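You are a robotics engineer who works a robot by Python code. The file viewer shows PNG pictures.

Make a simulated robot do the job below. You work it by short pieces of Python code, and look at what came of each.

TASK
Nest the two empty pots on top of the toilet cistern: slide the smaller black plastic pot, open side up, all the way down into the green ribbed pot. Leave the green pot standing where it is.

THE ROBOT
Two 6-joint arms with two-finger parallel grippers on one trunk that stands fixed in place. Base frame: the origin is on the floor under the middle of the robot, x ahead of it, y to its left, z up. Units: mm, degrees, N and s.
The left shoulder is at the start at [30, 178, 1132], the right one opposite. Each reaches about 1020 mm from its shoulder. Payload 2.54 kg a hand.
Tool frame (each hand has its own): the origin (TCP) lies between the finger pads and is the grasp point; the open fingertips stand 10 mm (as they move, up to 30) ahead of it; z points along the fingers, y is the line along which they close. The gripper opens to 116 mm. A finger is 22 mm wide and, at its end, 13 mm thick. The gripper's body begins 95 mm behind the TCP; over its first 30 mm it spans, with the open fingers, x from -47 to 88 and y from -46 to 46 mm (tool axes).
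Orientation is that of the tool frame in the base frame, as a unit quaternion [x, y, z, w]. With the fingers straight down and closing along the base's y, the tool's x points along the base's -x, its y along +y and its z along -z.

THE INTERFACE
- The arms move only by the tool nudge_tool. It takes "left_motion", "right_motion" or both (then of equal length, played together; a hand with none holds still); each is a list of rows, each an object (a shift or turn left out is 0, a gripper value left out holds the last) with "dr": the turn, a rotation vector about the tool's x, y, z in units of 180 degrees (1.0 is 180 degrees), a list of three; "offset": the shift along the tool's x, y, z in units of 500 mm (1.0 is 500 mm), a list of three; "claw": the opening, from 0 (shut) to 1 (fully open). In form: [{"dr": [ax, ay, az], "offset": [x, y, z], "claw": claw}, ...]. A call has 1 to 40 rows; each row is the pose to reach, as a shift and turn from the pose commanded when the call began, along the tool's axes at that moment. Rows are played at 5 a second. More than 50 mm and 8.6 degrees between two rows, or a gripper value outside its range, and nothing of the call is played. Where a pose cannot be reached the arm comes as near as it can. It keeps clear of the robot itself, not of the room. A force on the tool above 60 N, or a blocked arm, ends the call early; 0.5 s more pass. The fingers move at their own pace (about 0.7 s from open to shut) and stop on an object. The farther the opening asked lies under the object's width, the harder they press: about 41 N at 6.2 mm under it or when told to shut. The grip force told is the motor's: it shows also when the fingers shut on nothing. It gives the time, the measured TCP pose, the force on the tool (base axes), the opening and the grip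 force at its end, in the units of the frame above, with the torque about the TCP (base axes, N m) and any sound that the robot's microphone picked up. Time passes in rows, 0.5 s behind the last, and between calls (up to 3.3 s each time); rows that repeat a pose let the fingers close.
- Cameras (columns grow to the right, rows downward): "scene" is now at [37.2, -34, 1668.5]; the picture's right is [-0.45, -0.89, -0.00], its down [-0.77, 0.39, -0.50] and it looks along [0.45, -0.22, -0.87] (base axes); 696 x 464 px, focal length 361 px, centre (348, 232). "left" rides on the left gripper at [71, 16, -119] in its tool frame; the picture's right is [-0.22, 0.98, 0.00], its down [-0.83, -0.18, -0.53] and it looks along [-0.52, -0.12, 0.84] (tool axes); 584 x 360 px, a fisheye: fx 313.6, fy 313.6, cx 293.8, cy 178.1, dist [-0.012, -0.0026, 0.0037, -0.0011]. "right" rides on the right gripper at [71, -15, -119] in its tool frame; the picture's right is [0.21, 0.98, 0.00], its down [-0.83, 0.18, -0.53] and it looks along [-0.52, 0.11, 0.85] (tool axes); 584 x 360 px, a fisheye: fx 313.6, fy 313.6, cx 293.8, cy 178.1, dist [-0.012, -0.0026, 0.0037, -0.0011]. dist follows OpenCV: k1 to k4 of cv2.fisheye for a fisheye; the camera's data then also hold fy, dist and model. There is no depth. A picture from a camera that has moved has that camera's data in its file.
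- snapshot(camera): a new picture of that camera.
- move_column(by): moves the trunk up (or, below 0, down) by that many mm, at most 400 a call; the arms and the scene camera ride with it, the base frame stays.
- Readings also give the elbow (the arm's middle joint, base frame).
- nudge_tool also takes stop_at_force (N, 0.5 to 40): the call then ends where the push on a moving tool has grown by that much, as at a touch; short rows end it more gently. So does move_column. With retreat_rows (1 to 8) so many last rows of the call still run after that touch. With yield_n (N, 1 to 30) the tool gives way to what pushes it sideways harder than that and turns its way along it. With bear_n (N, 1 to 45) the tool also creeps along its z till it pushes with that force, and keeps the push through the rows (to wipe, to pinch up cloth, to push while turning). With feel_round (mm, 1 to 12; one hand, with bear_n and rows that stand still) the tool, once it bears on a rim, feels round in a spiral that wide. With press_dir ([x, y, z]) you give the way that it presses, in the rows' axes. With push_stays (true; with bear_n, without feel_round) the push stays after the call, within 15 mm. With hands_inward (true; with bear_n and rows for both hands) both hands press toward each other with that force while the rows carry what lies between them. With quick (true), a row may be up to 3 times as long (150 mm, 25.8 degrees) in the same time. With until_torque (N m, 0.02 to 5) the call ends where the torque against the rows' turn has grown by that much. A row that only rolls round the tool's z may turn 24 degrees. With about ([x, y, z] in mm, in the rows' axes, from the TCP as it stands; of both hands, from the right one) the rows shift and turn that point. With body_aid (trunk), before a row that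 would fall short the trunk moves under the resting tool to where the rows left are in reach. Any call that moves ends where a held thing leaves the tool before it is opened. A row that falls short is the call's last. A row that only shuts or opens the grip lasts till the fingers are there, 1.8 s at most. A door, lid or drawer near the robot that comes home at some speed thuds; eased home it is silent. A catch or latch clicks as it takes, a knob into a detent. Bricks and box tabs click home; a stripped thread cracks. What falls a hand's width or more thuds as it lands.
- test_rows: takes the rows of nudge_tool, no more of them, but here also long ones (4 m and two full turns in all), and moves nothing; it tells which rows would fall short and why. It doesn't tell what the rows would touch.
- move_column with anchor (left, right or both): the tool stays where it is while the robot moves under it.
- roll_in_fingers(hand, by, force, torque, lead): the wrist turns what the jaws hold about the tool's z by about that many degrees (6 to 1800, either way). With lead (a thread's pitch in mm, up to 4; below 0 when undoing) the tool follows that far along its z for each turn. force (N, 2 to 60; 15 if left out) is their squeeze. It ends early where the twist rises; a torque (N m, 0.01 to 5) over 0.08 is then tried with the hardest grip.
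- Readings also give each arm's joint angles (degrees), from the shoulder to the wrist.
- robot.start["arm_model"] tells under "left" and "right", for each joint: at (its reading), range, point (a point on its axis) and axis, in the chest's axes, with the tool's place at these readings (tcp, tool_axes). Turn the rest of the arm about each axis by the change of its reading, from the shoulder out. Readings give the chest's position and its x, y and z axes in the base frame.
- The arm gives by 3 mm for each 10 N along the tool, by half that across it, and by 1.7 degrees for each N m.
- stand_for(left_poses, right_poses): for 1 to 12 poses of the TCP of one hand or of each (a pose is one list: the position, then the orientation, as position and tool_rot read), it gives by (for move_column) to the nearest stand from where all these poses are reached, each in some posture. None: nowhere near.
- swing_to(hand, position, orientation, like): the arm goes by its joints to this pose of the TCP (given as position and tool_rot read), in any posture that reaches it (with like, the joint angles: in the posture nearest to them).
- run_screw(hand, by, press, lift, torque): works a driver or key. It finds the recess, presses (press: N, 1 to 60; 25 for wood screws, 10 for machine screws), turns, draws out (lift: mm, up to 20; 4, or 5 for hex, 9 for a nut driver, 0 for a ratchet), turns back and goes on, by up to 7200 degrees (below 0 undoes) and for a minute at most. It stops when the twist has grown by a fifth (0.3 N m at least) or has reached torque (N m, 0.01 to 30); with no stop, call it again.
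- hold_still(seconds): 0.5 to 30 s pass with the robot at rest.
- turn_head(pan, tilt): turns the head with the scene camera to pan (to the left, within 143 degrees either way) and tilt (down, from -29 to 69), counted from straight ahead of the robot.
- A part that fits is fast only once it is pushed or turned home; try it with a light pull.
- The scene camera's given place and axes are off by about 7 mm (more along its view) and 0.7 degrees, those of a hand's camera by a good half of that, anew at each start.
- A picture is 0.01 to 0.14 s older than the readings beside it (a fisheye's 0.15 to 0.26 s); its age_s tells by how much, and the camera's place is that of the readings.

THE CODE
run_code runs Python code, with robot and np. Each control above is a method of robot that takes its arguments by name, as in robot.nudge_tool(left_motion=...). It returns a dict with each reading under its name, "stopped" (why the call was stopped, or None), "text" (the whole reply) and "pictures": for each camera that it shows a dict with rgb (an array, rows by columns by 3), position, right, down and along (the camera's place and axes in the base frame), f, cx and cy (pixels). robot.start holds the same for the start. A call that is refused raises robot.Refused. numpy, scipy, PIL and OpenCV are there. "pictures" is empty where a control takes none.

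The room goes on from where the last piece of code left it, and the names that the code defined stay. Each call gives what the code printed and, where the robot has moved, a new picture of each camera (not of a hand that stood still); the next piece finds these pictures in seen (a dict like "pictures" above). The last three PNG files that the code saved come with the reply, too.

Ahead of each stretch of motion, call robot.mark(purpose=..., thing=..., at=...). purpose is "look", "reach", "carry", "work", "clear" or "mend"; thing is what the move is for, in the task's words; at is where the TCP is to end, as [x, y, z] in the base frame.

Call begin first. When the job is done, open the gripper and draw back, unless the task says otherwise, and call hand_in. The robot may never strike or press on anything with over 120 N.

Request:
begin()

```text
The code runs in /workdir/runs/start0.
t: 0.0
left_position: [571.0, -71.4, 1054.3]
left_tool_rot: [0.0, 1.0, 0.002, -0.001]
left_ft_force: [0.1, -0.1, 0.2]
left_wrist_torque: [0.01, 0.01, -0.03]
left_grip_width: 116.1
left_grasp_force: 0.1
left_joint angles: [-24.6, 32.8, 0.0, 113.1, 0.0, 89.9, 24.6]
left_elbow: [202.1, 99.0, 1428.6]
right_position: [316.3, -451.4, 1086.5]
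right_tool_rot: [0.0, 1.0, 0.001, -0.002]
right_ft_force: [0.4, 0.2, -0.2]
right_wrist_torque: [-0.01, 0.03, -0.01]
right_grip_width: 115.9
right_grasp_force: 0.0
right_joint angles: [43.8, 0.5, 0.0, 117.5, 0.0, 89.9, -43.8]
right_elbow: [32.2, -180.3, 1485.5]
trunk travel left (down, up): [-180.0, 360.0]
chest position: [2.2, -1.7, 1131.5]
chest axes: [[1.0, -0.0002, -0.0024], [0.0002, 1.0, 0.0013], [0.0024, -0.0013, 1.0]]
head pan, tilt: [-26.7, 60.0]
at 0 s; pictures: scene, right, left
```

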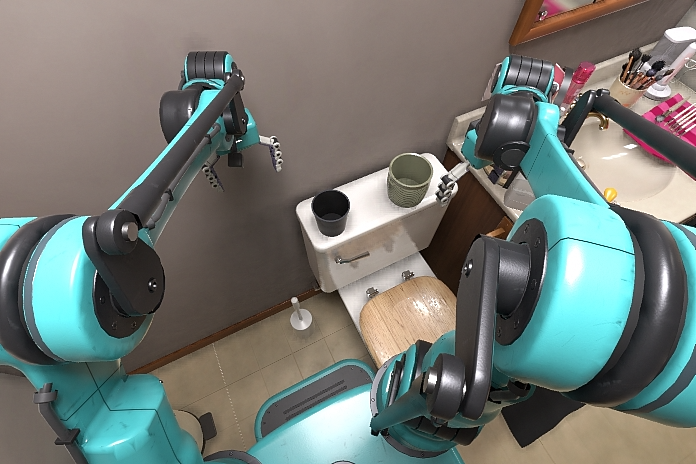

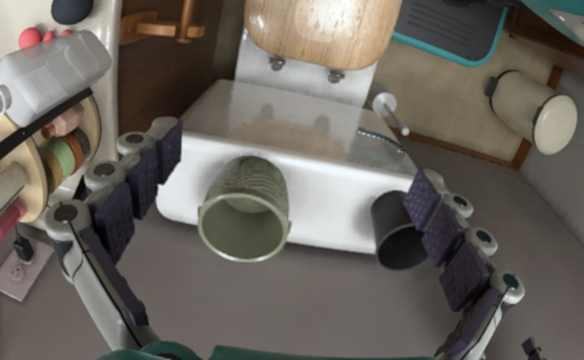

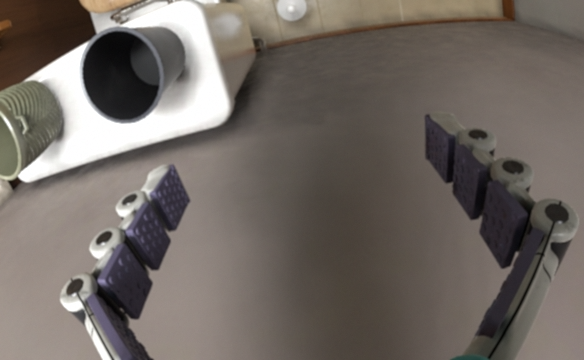

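```python
from PIL import Image
import cv2
S=robot.start
print(S.keys())
for k,p in S['pictures'].items():
    print(k,{a:b for a,b in p.items() if a!='rgb'})
print(S['arm_model'])
def crop(p,box,s,name):
    im=Image.fromarray(np.asarray(p['rgb']).astype(np.uint8)).crop(box)
    im=im.resize((im.width*s,im.height*s),Image.BICUBIC); im.save(name)
P=S['pictures']
crop(P['scene'],(280,130,470,280),6,'a.png')
crop(P['right'],(150,120,450,290),4,'b.png')
crop(P['left'],(0,0,270,200),4,'c.png')
```

```text
dict_keys(['stopped', 'text', 't', 'left_position', 'left_tool_rot', 'left_ft_force', 'left_wrist_torque', 'left_grip_width', 'left_grasp_force', 'left_joint angles', 'left_elbow', 'right_position', 'right_tool_rot', 'right_ft_force', 'right_wrist_torque', 'right_grip_width', 'right_grasp_force', 'right_joint angles', 'right_elbow', 'trunk travel left (down, up)', 'chest position', 'chest axes', 'head pan, tilt', 'pictures', 'arm_model'])
scene {'position': array([  37.2,  -34. , 1668.5]), 'right': array([-4.502e-01, -8.929e-01, -1.000e-04]), 'down': array([-0.7742,  0.3904, -0.4983]), 'along': array([ 0.445 , -0.2242, -0.867 ]), 'f': 361.0, 'cx': 348.0, 'cy': 232.0, 'age_s': 0.024}
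right {'position': array([ 245.2, -467.7, 1207.8]), 'right': array([-0.2127,  0.9771,  0.001 ]), 'down': array([0.8264, 0.1793, 0.5338]), 'along': array([ 0.5214,  0.1144, -0.8457]), 'f': 313.6, 'cx': 293.8, 'cy': 178.1, 'fy': 313.6, 'dist': array([-0.012 , -0.0026,  0.0037, -0.0011]), 'model': 'fisheye', 'age_s': 0.234}
left {'position': array([ 500.6,  -54.8, 1174.6]), 'right': array([0.2151, 0.9766, 0.0023]), 'down': array([ 0.8267, -0.1833,  0.532 ]), 'along': array([ 0.5199, -0.1126, -0.8467]), 'f': 313.6, 'cx': 293.8, 'cy': 178.1, 'fy': 313.6, 'dist': array([-0.012 , -0.0026,  0.0037, -0.0011]), 'model': 'fisheye', 'age_s': 0.216}
{'left': {'at': [-24.65, 32.84, 0.0, 113.11, -0.02, 89.92, 24.63], 'range': [[-129.0, 129.0], [-52.0, 84.0], [0.0, 0.0], [28.0, 167.0], [-164.0, 164.0], [-115.0, 115.0], [-172.0, 172.0]], 'point': [[27.7, 179.4, -162.6], [27.3, 179.6, 1.1], [79.4, 155.7, 90.4], [200.9, 100.0, 298.8], [474.0, -25.3, 171.5], [564.9, -67.0, 171.7], [565.2, -67.1, 106.7]], 'axis': [[-0.0024, 0.0013, 1.0], [0.0, 0.0, 0.0], [0.0, 0.0, 0.0], [0.0, 0.0, 0.0], [-0.9089, 0.4171, -0.0027], [0.4171, 0.9089, 0.0001], [-0.0038, 0.0016, 1.0]], 'slides': [False, False, False, False, False, False, False], 'tcp': [565.9, -67.4, -73.3], 'tool_axes': [[-1.0, 0.0003, -0.0038], [0.0003, 1.0, -0.0016], [0.0038, -0.0016, -1.0]]}, 'right': {'at': [43.77, 0.47, 0.0, 117.52, 0.04, 89.93, -43.76], 'range': [[-129.0, 129.0], [-52.0, 84.0], [0.0, 0.0], [28.0, 167.0], [-164.0, 164.0], [-115.0, 115.0], [-172.0, 172.0]], 'point': [[27.7, -176.9, -162.1], [27.3, -176.6, 1.6], [27.7, -177.1, 107.7], [28.6, -178.2, 355.2], [238.0, -378.6, 205.2], [310.2, -447.8, 205.4], [310.4, -447.9, 140.4]], 'axis': [[0.0024, -0.0013, -1.0], [0.0, 0.0, 0.0], [0.0, 0.0, 0.0], [0.0, 0.0, 0.0], [0.7221, -0.6917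, 0.0026], [0.6917, 0.7221, 0.0014], [0.0038, -0.0017, -1.0]], 'slides': [False, False, False, False, False, False, False], 'tcp': [311.1, -448.2, -39.6], 'tool_axes': [[-1.0, 0.0002, -0.0038], [0.0002, 1.0, -0.0017], [0.0038, -0.0017, -1.0]]}}
at 0 s; pictures: a.png, b.png, c.png
```

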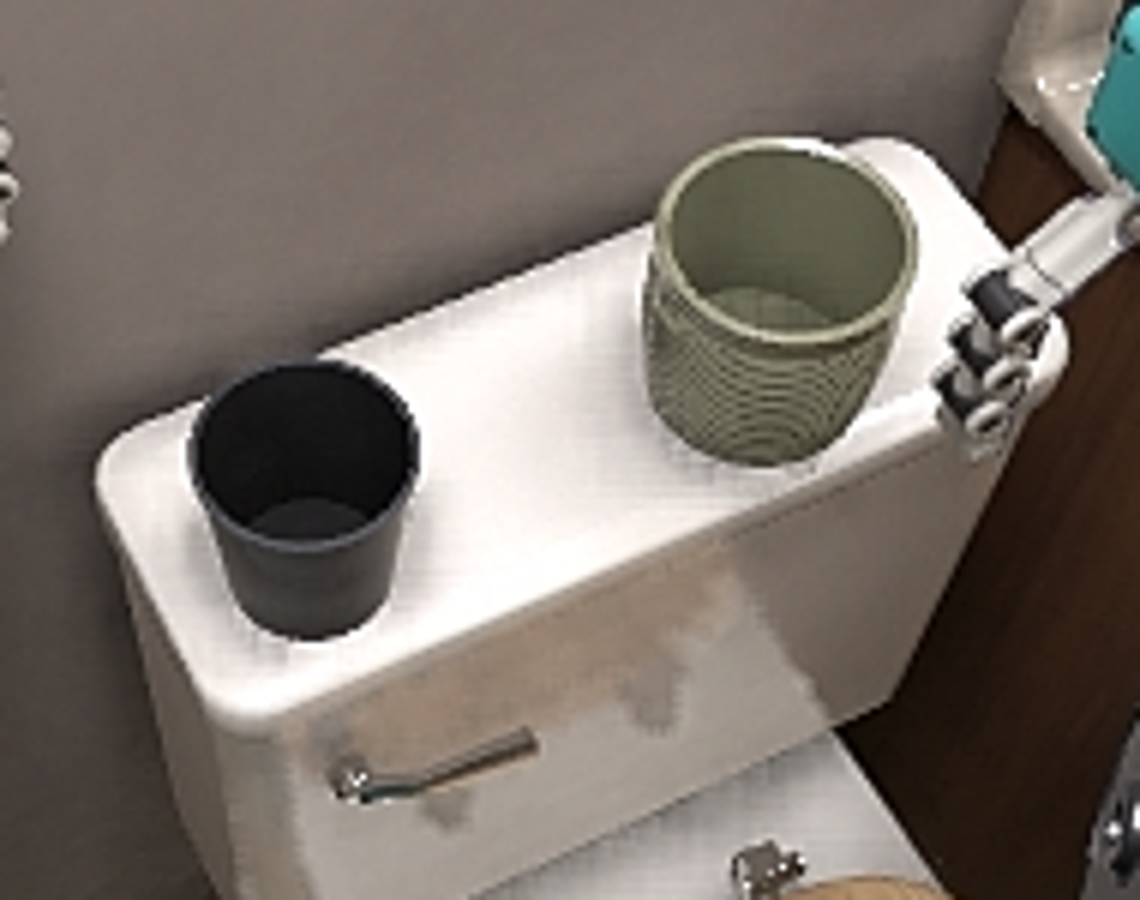

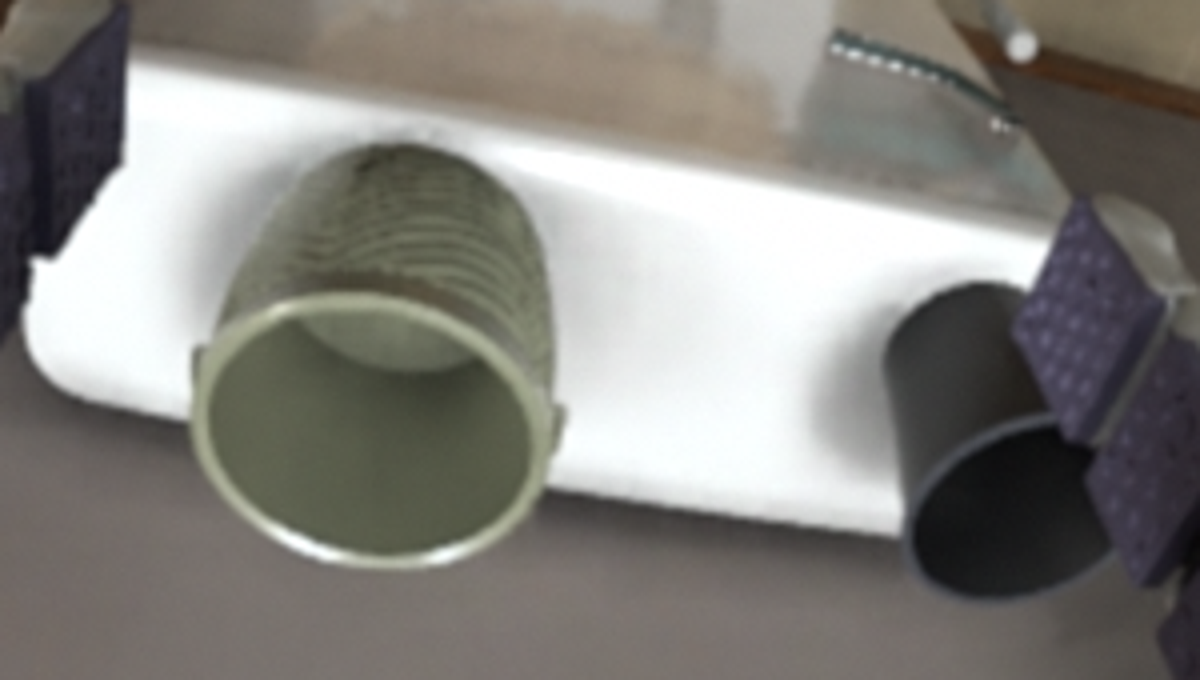

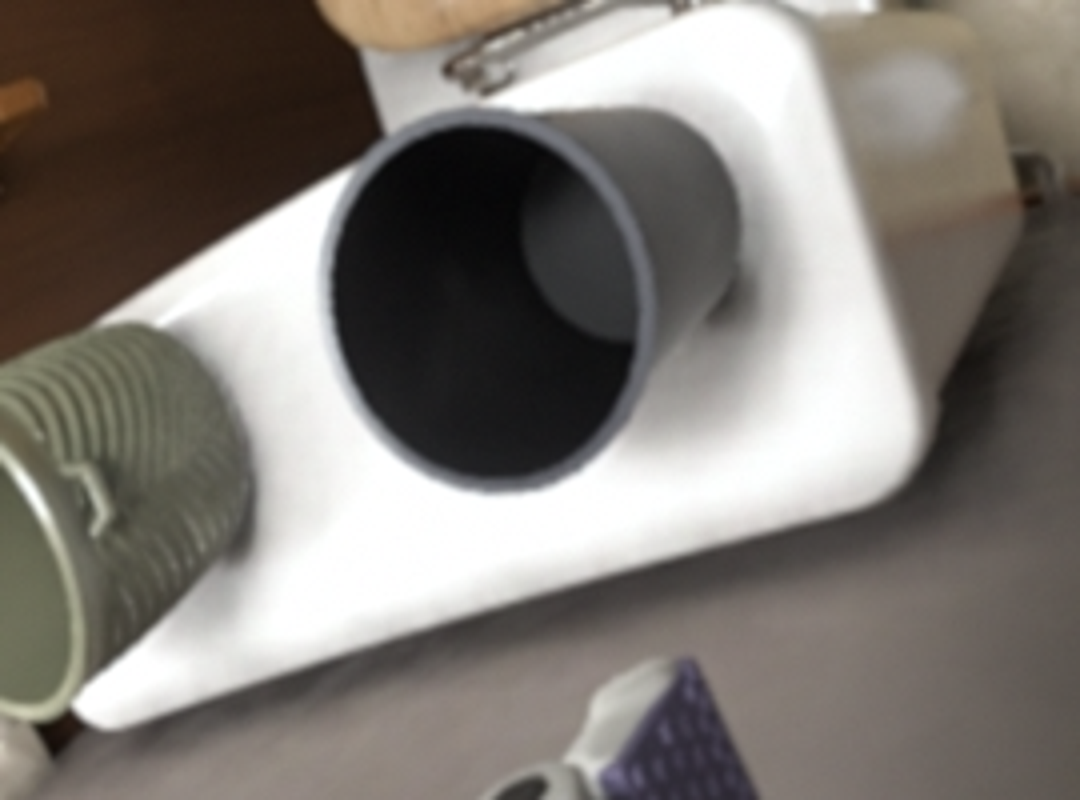

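```python
from scipy.optimize import least_squares
from scipy.spatial.transform import Rotation as Rot
def proj(p,X):
    X=np.atleast_2d(X)-p['position']
    x=X@p['right'];y=X@p['down'];z=X@p['along']
    if p.get('model')=='fisheye':
        r=np.hypot(x,y);th=np.arctan2(r,z);k=p['dist']
        td=th*(1+k[0]*th**2+k[1]*th**4+k[2]*th**6+k[3]*th**8)
        return np.c_[p['cx']+p['f']*td*x/r,p['cy']+p['fy']*td*y/r]
    return np.c_[p['cx']+p['f']*x/z,p['cy']+p['f']*y/z]
def ray(p,uv):
    x=(uv[0]-p['cx'])/p['f'];y=(uv[1]-p['cy'])/p['f']
    if p.get('model')=='fisheye':
        td=np.hypot(x,y);th=td;k=p['dist']
        for i in range(20): th=td/(1+k[0]*th**2+k[1]*th**4+k[2]*th**6+k[3]*th**8)
        d=np.sin(th)*(x/td*p['right']+y/td*p['down'])+np.cos(th)*p['along']
    else: d=x*p['right']+y*p['down']+p['along']
    return d/np.linalg.norm(d)
def onz(p,uv,z):
    d=ray(p,uv);return p['position']+d*(z-p['position'][2])/d[2]
def tri(obs):
    A=np.zeros((3,3));b=np.zeros(3)
    for p,uv in obs:
        d=ray(p,uv);M=np.eye(3)-np.outer(d,d);A+=M;b+=M@p['position']
    X=np.linalg.solve(A,b);return X,[np.round(proj(p,X)[0]-uv,1) for p,uv in obs]
def unc(pts,o,s): return (np.array(pts,float)+.5)/s-.5+np.array(o)
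def circ(c,n=360):
    t=np.linspace(0,2*np.pi,n);return np.c_[c[0]+c[3]*np.cos(t),c[1]+c[3]*np.sin(t),np.full(n,c[2])]
def fitc(obs,c0):
    def res(c):
        o=[]
        for p,pts in obs:
            for q in pts:
                X=onz(p,q,c[2]);o.append((np.hypot(*(X[:2]-c[:2]))-c[3])*p['f']/np.linalg.norm(X-p['position']))
        return o
    r=least_squares(res,c0);return r.x,np.round(r.fun,1)
A=lambda q:unc(q,(280,130),6);B=lambda q:unc(q,(150,120),4);C=lambda q:unc(q,(0,0),4)
bo=[(P['scene'],A([(188,452),(305,358),(421,452),(305,552),(222,388),(385,381),(222,522),(388,520)])),
    (P['right'],B([(903,535),(930,475),(990,432),(1050,413),(930,590),(990,605),(1060,590),(1105,562)])),
    (P['left'],C([(321,280),(350,175),(410,120),(480,106),(560,135),(625,210),(656,310),(635,410),(570,475),(500,493),(420,468),(350,385)]))]
go=[(P['scene'],A([(653,232),(780,137),(919,245),(790,346),(690,165),(875,168),(690,305),(880,315)])),
    (P['right'],B([(191,415),(235,322),(350,292),(460,318),(530,385),(551,450),(510,532),(400,569),(290,548),(215,480)])),
    (P['left'],C([(0,445),(45,500),(78,580),(88,650),(70,705),(35,722)]))]
cb,r=fitc(bo,[480,-200,900,48]);print(cb,r)
cg,r=fitc(go,[450,-450,900,55]);print(cg,r)
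for i,j in [(0,1),(0,2),(1,2)]:
    print(i,j,fitc([bo[i],bo[j]],cb)[0],fitc([go[i],go[j]],cg)[0])
bb=[(P['scene'],A([(240,605),(275,631),(315,639),(355,628),(385,598)])),
    (P['right'],B([(885,355),(905,318),(945,290),(985,281),(1020,287)])),
    (P['left'],C([(660,110),(705,140),(735,195),(740,245),(725,290)]))]
print(fitc(bb,[480,-200,800,38]))
gb=[(P['scene'],A([(665,420),(710,455),(765,466),(820,450)])),
    (P['right'],B([(330,162),(400,142),(470,163),(510,200)])),
    (P['left'],C([(160,330),(210,370),(245,440),(250,490),(235,540)]))]
print(fitc(gb,[450,-450,800,45]))
```

```text
[ 517.90193836 -234.2511446   898.81415408   50.30794534] [ 2.9  1.3 -3.2 -1.2  2.9 -0.7  0.9 -3.3  1.3  1.1 -0.2 -0.7  1.6  0.7
 -0.6 -2.1  0.3  1.7  1.7  0.9 -0.4 -1.2 -0.1  0.1 -0.6 -0.5 -0.8 -1.9]
[ 520.57025286 -475.11476939  910.64343003   58.97506931] [ 3.1  0.4 -2.8  0.8  2.  -1.5  2.4 -2.5  0.2  1.7  0.8  0.8 -1.  -0.8
 -0.3 -0.   0.9 -0.6 -0.7 -0.1 -0.6 -0.8 -1.  -0.1]
0 1 [ 528.60665716 -230.90514406  889.6951838    50.65240555] [ 532.96763313 -476.27176496  896.8141311    61.67750726]
0 2 [ 516.27411366 -226.1056846   911.31867431   48.04990576] [ 518.60048737 -462.87155338  919.59970809   58.05502056]
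1 2 [ 517.48061691 -234.72589932  898.56289418   50.35175319] [ 519.88455044 -475.91545899  910.82736116   59.07748659]
(array([ 519.24788373, -234.0835451 ,  803.4404625 ,   39.64695555]), array([ 1.7,  0.1, -1.1, -2.4, -3.4,  0.9,  1. ,  0.6,  0. , -0.7,  1.8,
        0.9, -0.2, -0.4, -1.1]))
(array([ -4214231.59395282,  -1563074.1565673 , -10370813.78222576,
        10279889.00140755]), array([  5.8,  -2.2,  -5.6,  -3.4,   1.2,  -6.7,  -1.9,   8.6,  -6.3,
       -11. ,  -3.9,   6.5,  21.4]))
at 0 s; pictures: none, as the robot has not moved
```

```python
def avg(cam,n=6):
    ps=[robot.snapshot(camera=cam)['pictures'][cam] for i in range(n)]
    p=dict(ps[-1]);p['rgb']=np.mean([np.asarray(q['rgb'],float) for q in ps],0);return p
Q={c:avg(c) for c in ['scene','left','right']}
for c in Q: print(Q[c]['position'],Q[c]['along'])
crop(Q['scene'],(150,40,310,210),6,'a.png')
crop(Q['left'],(0,0,584,360),2,'b.png')
crop(Q['right'],(0,0,584,360),2,'c.png')
```

```text
[  37.2  -34.  1668.5] [ 0.445  -0.2242 -0.867 ]
[ 500.6  -54.8 1174.6] [ 0.5199 -0.1126 -0.8467]
[ 245.2 -467.7 1207.8] [ 0.5214  0.1144 -0.8457]
at 0 s; pictures: a.png, b.png, c.png
```

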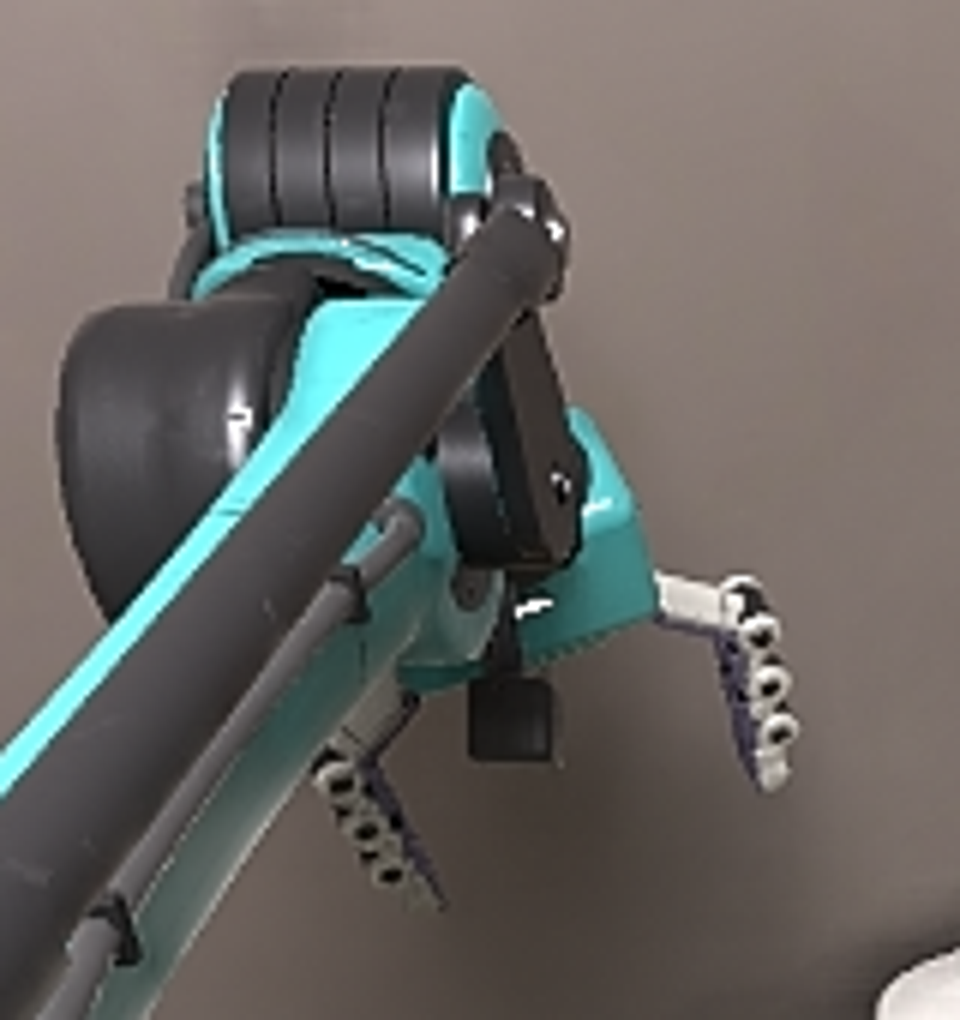

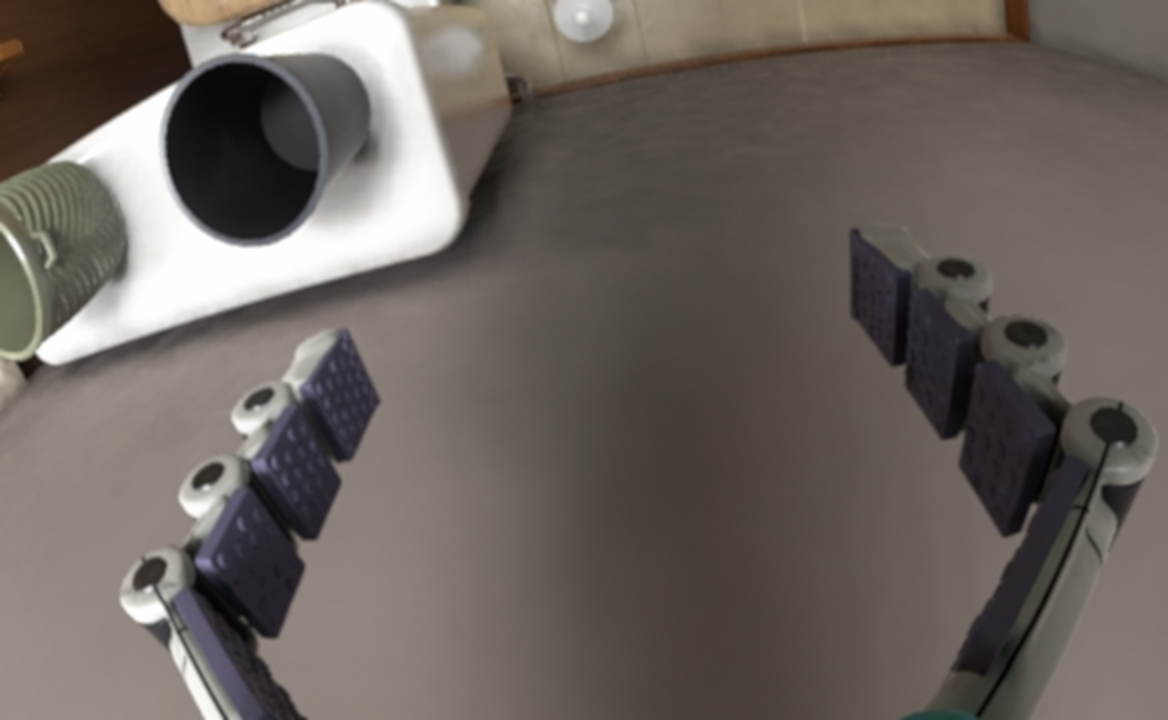

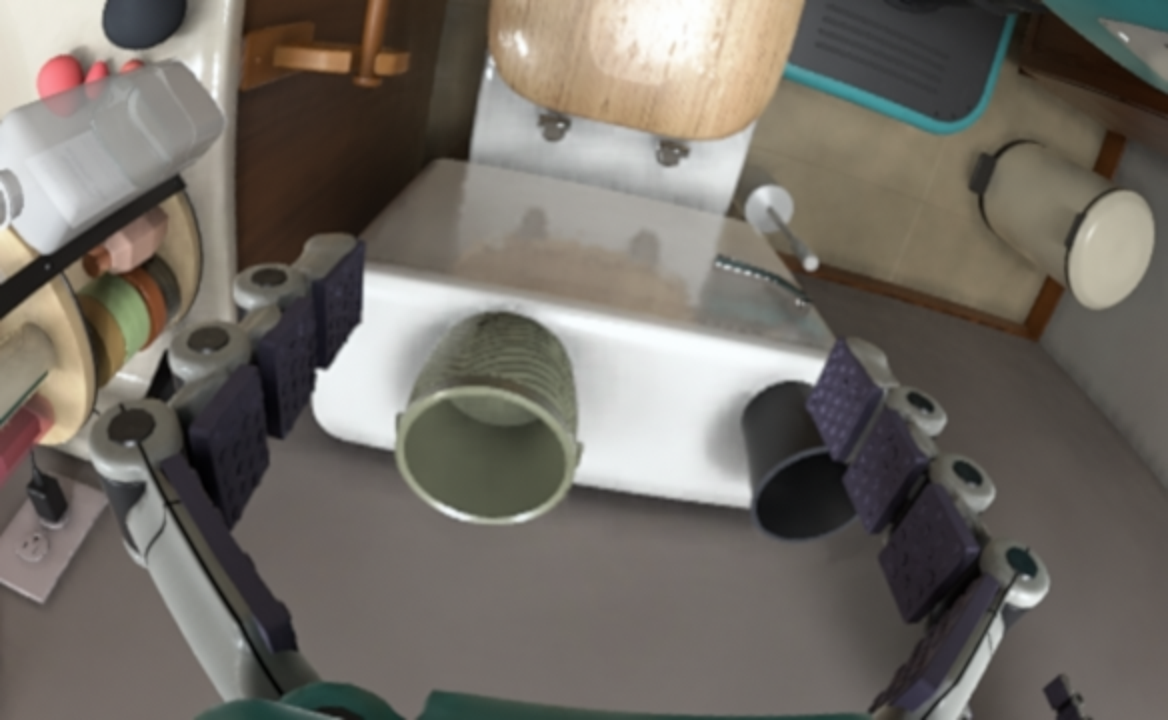

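```python
def cropg(p,box,s,name,g=1.0):
    a=(np.clip(np.asarray(p['rgb'],float)/255,0,1)**g*255).astype(np.uint8)
    im=Image.fromarray(a).crop(box)
    im=im.resize((im.width*s,im.height*s),Image.BICUBIC); im.save(name); return im
cropg(Q['scene'],(375,140,450,215),12,'a.png')
cropg(Q['scene'],(300,180,365,245),14,'b.png',0.6)
cropg(Q['right'],(185,145,305,275),8,'c.png')
for uv in [(130,372),(220,338),(315,295)]: print(onz(P['scene'],uv,0))
for uv in [(300,40),(400,22),(495,17)]: print(onz(P['left'],uv,0))
for uv in [(420,136),(510,162)]: print(onz(P['right'],uv,0))
print('cistern')
for uv in A([(130,432),(400,328),(640,228),(290,705),(600,555),(900,408)]): print(onz(P['scene'],uv,800))
for uv in B([(100,402),(600,497),(880,533),(200,62),(600,140),(1000,228)]): print(onz(P['right'],uv,800))
for uv in C([(150,720),(500,605),(850,510),(910,400),(830,130),(300,190)]): print(onz(P['left'],uv,800))
```

```text
[692.87171892 700.01807345   0.        ]
[658.47511632 306.9004847    0.        ]
[ 651.19061231 -164.21046741    0.        ]
[643.68326793 -60.41636978   0.        ]
[634.49528276 325.07527544   0.        ]
[636.09706554 766.39883476   0.        ]
[653.53191971 198.46317403   0.        ]
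[648.4557797  793.26549804   0.        ]
cistern
[ 635.70884712 -182.92058362  800.        ]
[ 633.03455218 -328.35782648  800.        ]
[ 634.8595227  -467.60654242  800.        ]
[ 465.37591634 -188.77205776  800.        ]
[ 471.6736457  -352.61138327  800.        ]
[ 479.19690148 -524.89511325  800.        ]
[ 628.78542161 -602.08228658  800.        ]
[ 631.52280316 -372.41721153  800.        ]
[ 630.27892691 -235.95387746  800.        ]
[ 453.10367611 -563.2974125   800.        ]
[ 454.897173   -412.84739935  800.        ]
[ 458.05784322 -247.9779708   800.        ]
[ 630.00008519 -573.86578567  800.        ]
[ 629.62269294 -339.54669068  800.        ]
[ 629.7853188  -192.67474128  800.        ]
[ 598.44986586 -161.4874066   800.        ]
[ 508.67594947 -160.99538627  800.        ]
[ 456.69326593 -353.96335298  800.        ]
at 0 s; pictures: a.png, b.png, c.png
```

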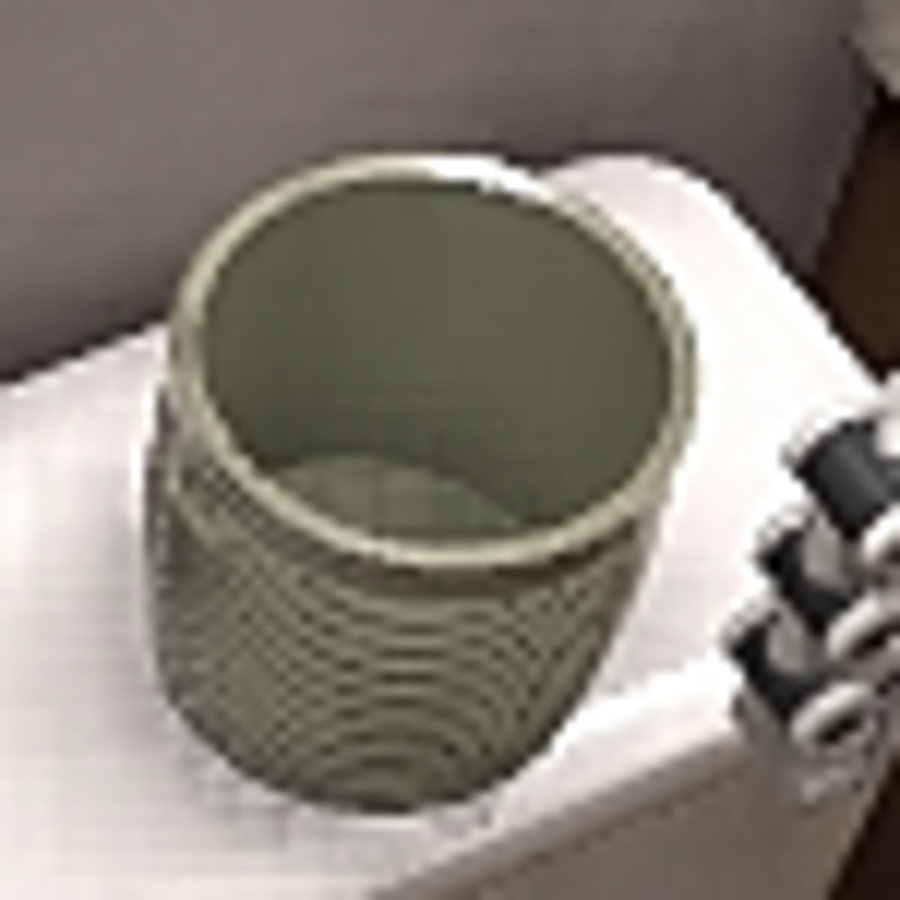

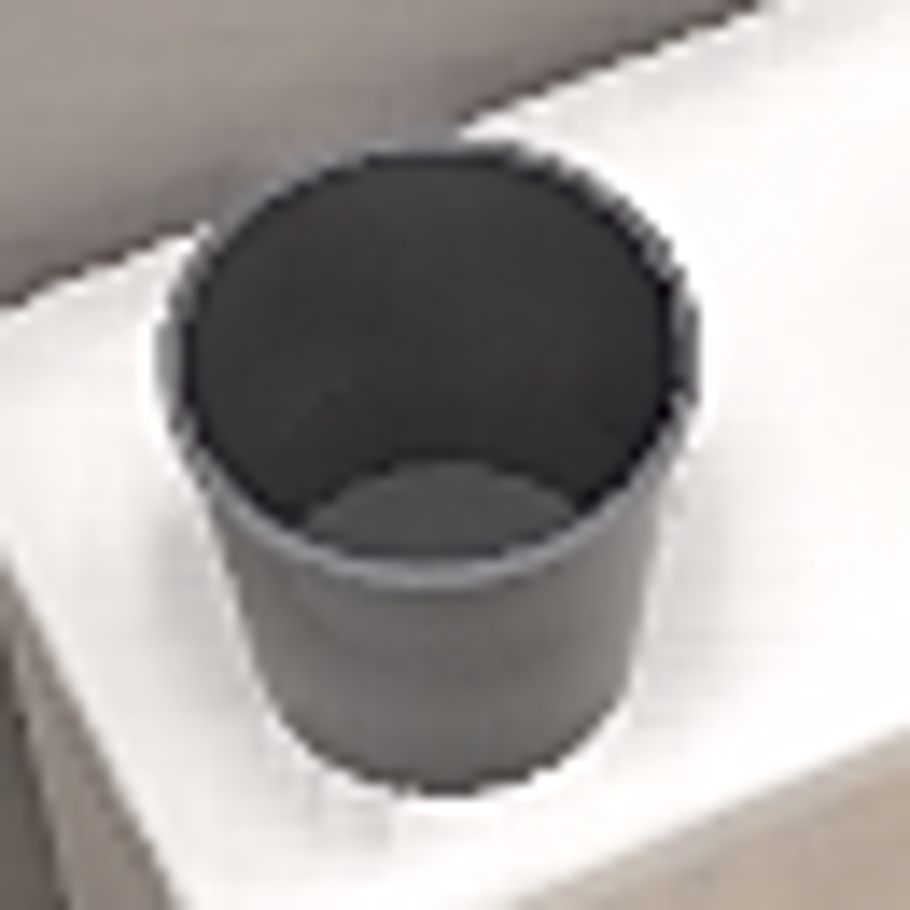

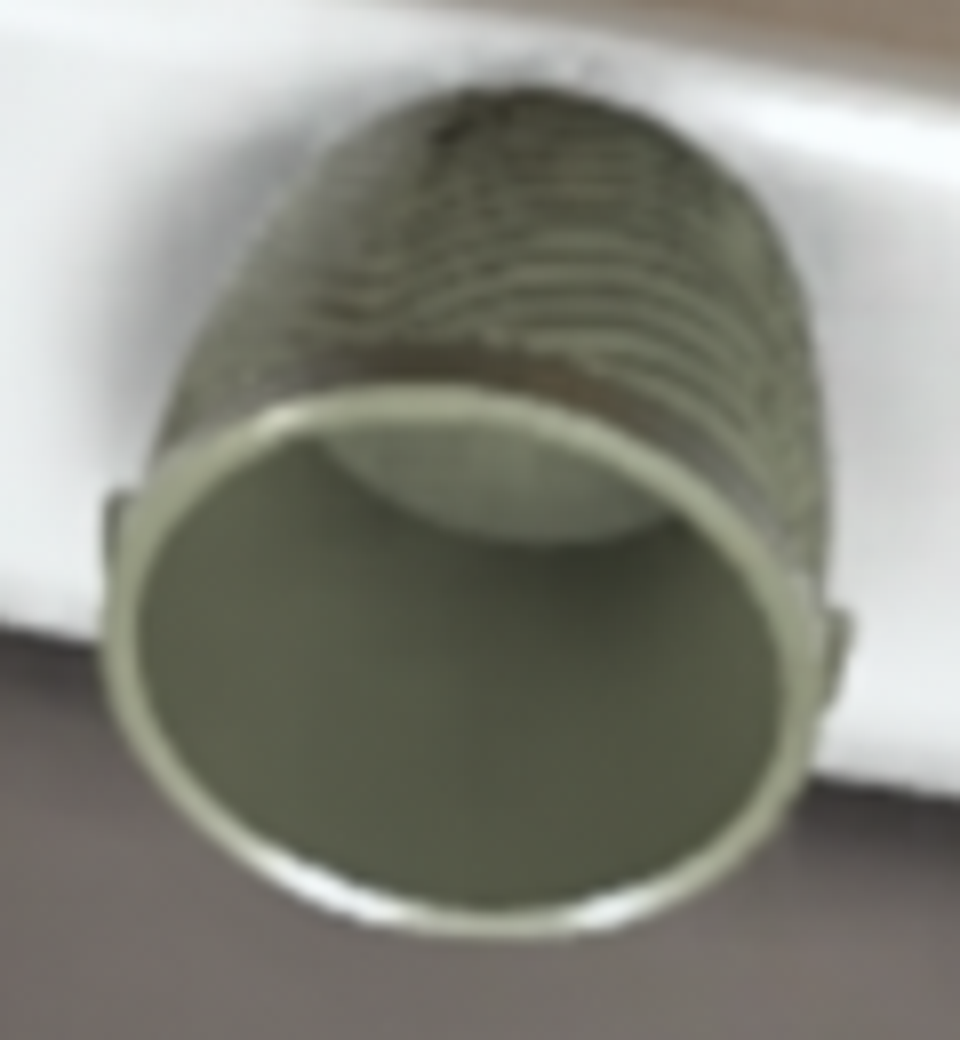

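```python
A2=lambda q:unc(q,(375,140),12);B2=lambda q:unc(q,(300,180),14);C2=lambda q:unc(q,(185,145),8)
obs=[]
def add(name,cam,pts): obs.append((name,cam,np.array(pts)))
for (p,pts),c in zip(bo,['scene','right','left']): add('bo',c,pts)
for (p,pts),c in zip(go,['scene','right','left']): add('go',c,pts)
for (p,pts),c in zip(bb,['scene','right','left']): add('bb',c,pts)
add('bi','scene',B2([(182,355),(255,215),(430,150),(600,215),(675,355),(600,500),(430,562),(260,500)]))
add('bi','left',C([(333,280),(365,180),(480,125),(560,155),(612,220),(639,310),(622,400),(565,460),(500,479),(425,455),(362,380)]))
add('bi','right',B([(913,535),(940,480),(995,440),(1050,425),(940,583),(990,596),(1060,582)]))
add('bf','scene',B2([(310,520),(370,475),(440,460),(510,470),(572,507)]))
add('bf','left',C([(535,170),(522,225),(535,280),(575,325),(620,342)]))
add('gi','scene',A2([(203,350),(260,225),(400,177),(580,230),(670,370),(610,495),(460,545),(280,480)]))
add('gi','right',C2([(137,630),(200,495),(300,437),(430,420),(600,462),(720,550),(785,690),(720,830),(500,912),(300,850),(185,755)]))
add('gf','scene',A2([(280,470),(350,453),(440,470),(520,520)]))
add('gf','right',C2([(325,447),(400,508),(480,538),(560,545),(660,522)]))
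add('gb','scene',A2([(300,797),(390,815),(480,797)]))
add('gb','right',C2([(440,97),(520,85),(600,100)]))
cams={'scene':P['scene'],'left':P['left'],'right':P['right']}
def adj(p,e):
    M=np.c_[p['right'],p['down'],p['along']]
    M2=M@Rot.from_rotvec(np.radians(e[3:])).as_matrix()
    q=dict(p);q['position']=p['position']+M@e[:3];q['right'],q['down'],q['along']=M2.T;return q
names='bx by bz bro bri z0 brb brf gx gy gz gro gri gzf grf grb'.split()
x0=np.r_[518,-234,900,50,47,802,39,36,520,-475,911,59,54,808,46,48,np.zeros(18)]
def model(v):
    d=dict(zip(names,v))
    b=[d['bx'],d['by']];g=[d['gx'],d['gy']]
    return dict(bo=b+[d['bz'],d['bro']],bi=b+[d['bz'],d['bri']],bb=b+[d['z0'],d['brb']],bf=b+[d['z0']+4,d['brf']],
        go=g+[d['gz']-1,d['gro']],gi=g+[d['gz']-1,d['gri']],gf=g+[d['gzf'],d['grf']],gb=g+[d['z0'],d['grb']])
def res(v):
    m=model(v);E=dict(scene=v[16:22],left=v[22:28],right=v[28:34]);o=[]
    cc={k:adj(p,E[k.rstrip('0123456789')]) for k,p in cams.items()}
    for n,c,pts in obs:
        p=cc[c];cir=m[n]
        for q in pts:
            X=onz(p,q,cir[2]);o.append((np.hypot(*(X[:2]-cir[:2]))-cir[3])*p['f']/np.linalg.norm(X-p['position'])/0.5)
    o+=list(E['scene']/[4,4,6,.4,.4,.4])+list(E['left']/[2.3,2.3,3,.25,.25,.25])+list(E['right']/[2.3,2.3,3,.25,.25,.25])
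    return np.array(o)
r=least_squares(res,x0);sd=np.sqrt(np.diag(np.linalg.inv(r.jac.T@r.jac)))
for n,a,s in zip(names,r.x,sd):print(n,round(a,1),round(s,1))
print(r.x[16:].reshape(3,6).round(2),np.std(r.fun));V=r.x
# finger geometry in tool frame from left picture
RL=Rot.from_quat(S['left_tool_rot']).as_matrix();pL=np.array(S['left_position'])
def totool(p,R,t):
    q=dict(p);q['position']=R.T@(p['position']-t)
    for k in['right','down','along']:q[k]=R.T@p[k]
    return q
T=totool(P['left'],RL,pL)
def onx(p,uv,x):
    d=ray(p,uv);return p['position']+d*(x-p['position'][0])/d[0]
for n,uv in dict(tipR=(853,230),tipRback=(905,228),pad1R=(912,272),k1R=(957,269),k1Ro=(992,275),k2R=(1026,333),k2Ro=(1066,340),k3R=(1114,427),k3Ro=(1157,435),tipL=(345,329),tipLb=(300,348),k1L=(259,400),k1Lo=(232,415),k2L=(207,475),k2Lo=(180,492),k3L=(150,574),k3Lo=(121,590)).items():
    print(n,onx(T,unc(uv,(0,0),2),11).round(1))
```

```text
bx 519.4 2.2
by -234.3 1.8
bz 899.6 3.0
bro 49.7 0.3
bri 45.2 0.3
z0 802.5 3.6
brb 38.3 0.6
brf 36.7 0.7
gx 520.2 2.3
gy -474.6 2.3
gz 913.0 3.1
gro 59.4 0.5
gri 52.4 0.4
gzf 814.6 5.4
grf 48.6 2.8
grb 50.3 1.0
[[ 2.53  0.23 -2.23 -0.07  0.33 -0.34]
 [-0.45 -0.34  4.07 -0.32 -0.31  0.04]
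 [ 1.32  1.04 -2.82  0.03  0.   -0.2 ]] 0.8983006604964423
tipR [11.  67.4 10.6]
tipRback [11.  79.8  7.2]
pad1R [ 11.   71.1 -14.1]
k1R [ 11.   81.1 -16.1]
k1Ro [ 11.   87.1 -20.9]
k2R [ 11.   81.5 -42.1]
k2Ro [ 11.   87.9 -46.6]
k3R [ 11.   81.7 -68.9]
k3Ro [ 11.   88.1 -73.2]
tipL [ 11.  -59.5  11.2]
tipLb [ 11.  -71.5   6.2]
k1L [ 11.  -73.6 -15.8]
k1Lo [ 11.  -79.8 -20.1]
k2L [ 11.  -74.9 -41.4]
k2Lo [ 11.  -80.4 -45.9]
k3L [ 11.  -74.8 -68.1]
k3Lo [ 11.  -80.9 -72.1]
at 0 s; pictures: none, as the robot has not moved
```

```python
state=dict(S)
def pose(): return np.array(state['right_position'],float),Rot.from_quat(state['right_tool_rot']).as_matrix()
Rdown=np.diag([-1.,1,-1])
def mkrows(pts,claws=None,Rt=None):
    p,R=pose();rows=[];n=len(pts)
    rv=np.zeros(3) if Rt is None else Rot.from_matrix(R.T@Rt).as_rotvec()
    for i,q in enumerate(pts):
        r={'offset':[float(a) for a in R.T@(np.array(q)-p)/500],'dr':[float(a) for a in rv*(i+1)/n/np.pi]}
        if claws is not None:r['claw']=float(claws[i])
        rows.append(r)
    return rows
def ease(n):
    t=np.arange(1,n+1)/n;return t*t*(3-2*t)
def show(r):
    state.update({k:v for k,v in r.items() if k!='pictures'});print(r['text'])
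p,R=pose()
goal=np.array([519,-234.5,962.]);s=ease(12)
pts=[p+(goal-p)*np.array([a,a,a**1.4]) for a in s]
rows1=mkrows(pts,1+(0.22-1)*np.minimum(1,s*1.4))
print(robot.test_rows(right_motion=rows1)['text'])
print(robot.test_rows(right_motion=mkrows([goal,[519,-234.5,880],[519,-234.5,960],[519,-330,1010],[520,-475,1010],[520,-475,885],[520,-475,1020]]))['text'])
Ts=totool(adj(P['scene'],V[16:22]),RL,pL)
for uv in [(655,600),(630,490),(585,410),(565,230),(790,730),(320,780),(210,130)]:
    print(uv,[onx(Ts,unc(uv,(150,40),6),x).round(0) for x in (-30,0,30)])
```

```text
every row is in reach
every row is in reach
(655, 600) [array([-30., -44., -57.]), array([  0., -40., -86.]), array([  30.,  -36., -116.])]
(630, 490) [array([ -30.,  -46., -106.]), array([   0.,  -42., -133.]), array([  30.,  -37., -160.])]
(585, 410) [array([ -30.,  -39., -142.]), array([   0.,  -35., -167.]), array([  30.,  -31., -192.])]
(565, 230) [array([ -30.,  -48., -204.]), array([   0.,  -44., -225.]), array([  30.,  -39., -247.])]
(790, 730) [array([-30., -81.,  29.]), array([  0., -74.,  -5.]), array([ 30., -68., -39.])]
(320, 780) [array([-30.,  84., -28.]), array([  0.,  81., -59.]), array([ 30.,  79., -90.])]
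(210, 130) [array([ -30.,   33., -260.]), array([   0.,   33., -279.]), array([  30.,   34., -297.])]
at 0 s; pictures: scene
```

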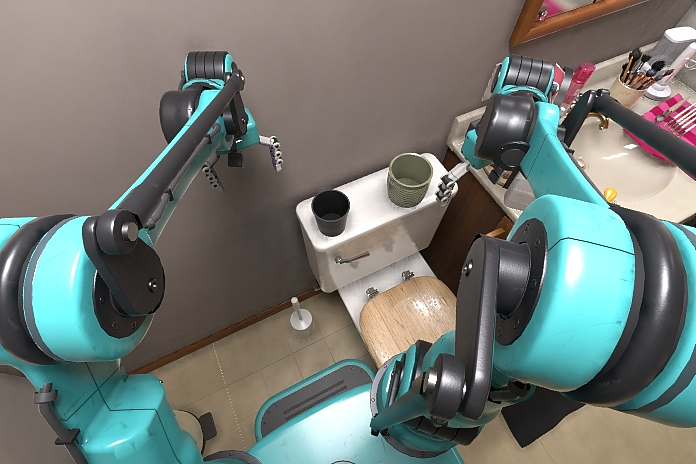

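```python
robot.mark(purpose="reach",thing="black plastic pot",at=[float(a) for a in goal])
r=robot.nudge_tool(right_motion=rows1);show(r)
```

```text
t: 3.6
left_position: [570.9, -71.1, 1054.0]
left_tool_rot: [0.0, 1.0, 0.002, -0.001]
left_ft_force: [-0.5, 0.1, 0.7]
left_wrist_torque: [-0.02, 0.04, 0.02]
left_grip_width: 116.1
left_grasp_force: 0.0
left_joint angles: [-24.7, 32.8, 0.0, 113.1, -0.1, 90.0, 24.7]
left_elbow: [202.1, 99.0, 1428.6]
right_position: [518.6, -233.1, 965.5]
right_tool_rot: [0.001, 1.0, 0.002, -0.001]
right_ft_force: [-0.8, -0.7, 0.4]
right_wrist_torque: [0.01, 0.01, -0.03]
right_grip_width: 26.2
right_grasp_force: 0.1
right_joint angles: [6.4, 27.0, 0.0, 135.7, 0.1, 89.9, -6.3]
right_elbow: [189.5, -196.1, 1446.0]
right joints allow a turn about the tool's z of: [170.0, -160.0]
trunk travel left (down, up): [-180.0, 360.0]
chest position: [3.8, -1.1, 1131.0]
chest axes: [[1.0, 0.0, -0.003], [0.0, 1.0, 0.0009], [0.003, -0.0009, 1.0]]
head pan, tilt: [-26.7, 60.0]
at 4 s; pictures: scene, right
```

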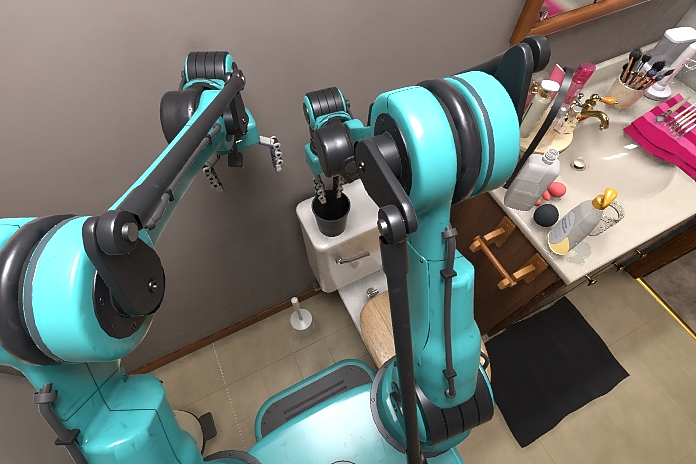

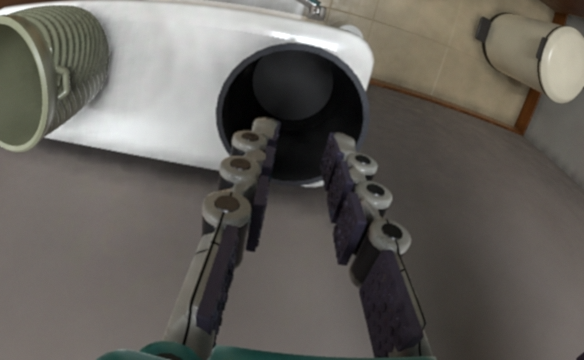

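```python
R1=avg('right');rr=robot.snapshot(camera='right');print(rr['text'],R1['position'])
cropg(R1,(200,25,420,265),5,'a.png',0.6)
cropg(R1,(0,0,130,165),6,'b.png')
S1=avg('scene');cropg(S1,(295,150,375,250),10,'c.png',0.7)
```

```text
taken [ 448.4 -248.1 1084.8]
at 4 s; pictures: a.png, b.png, c.png
```

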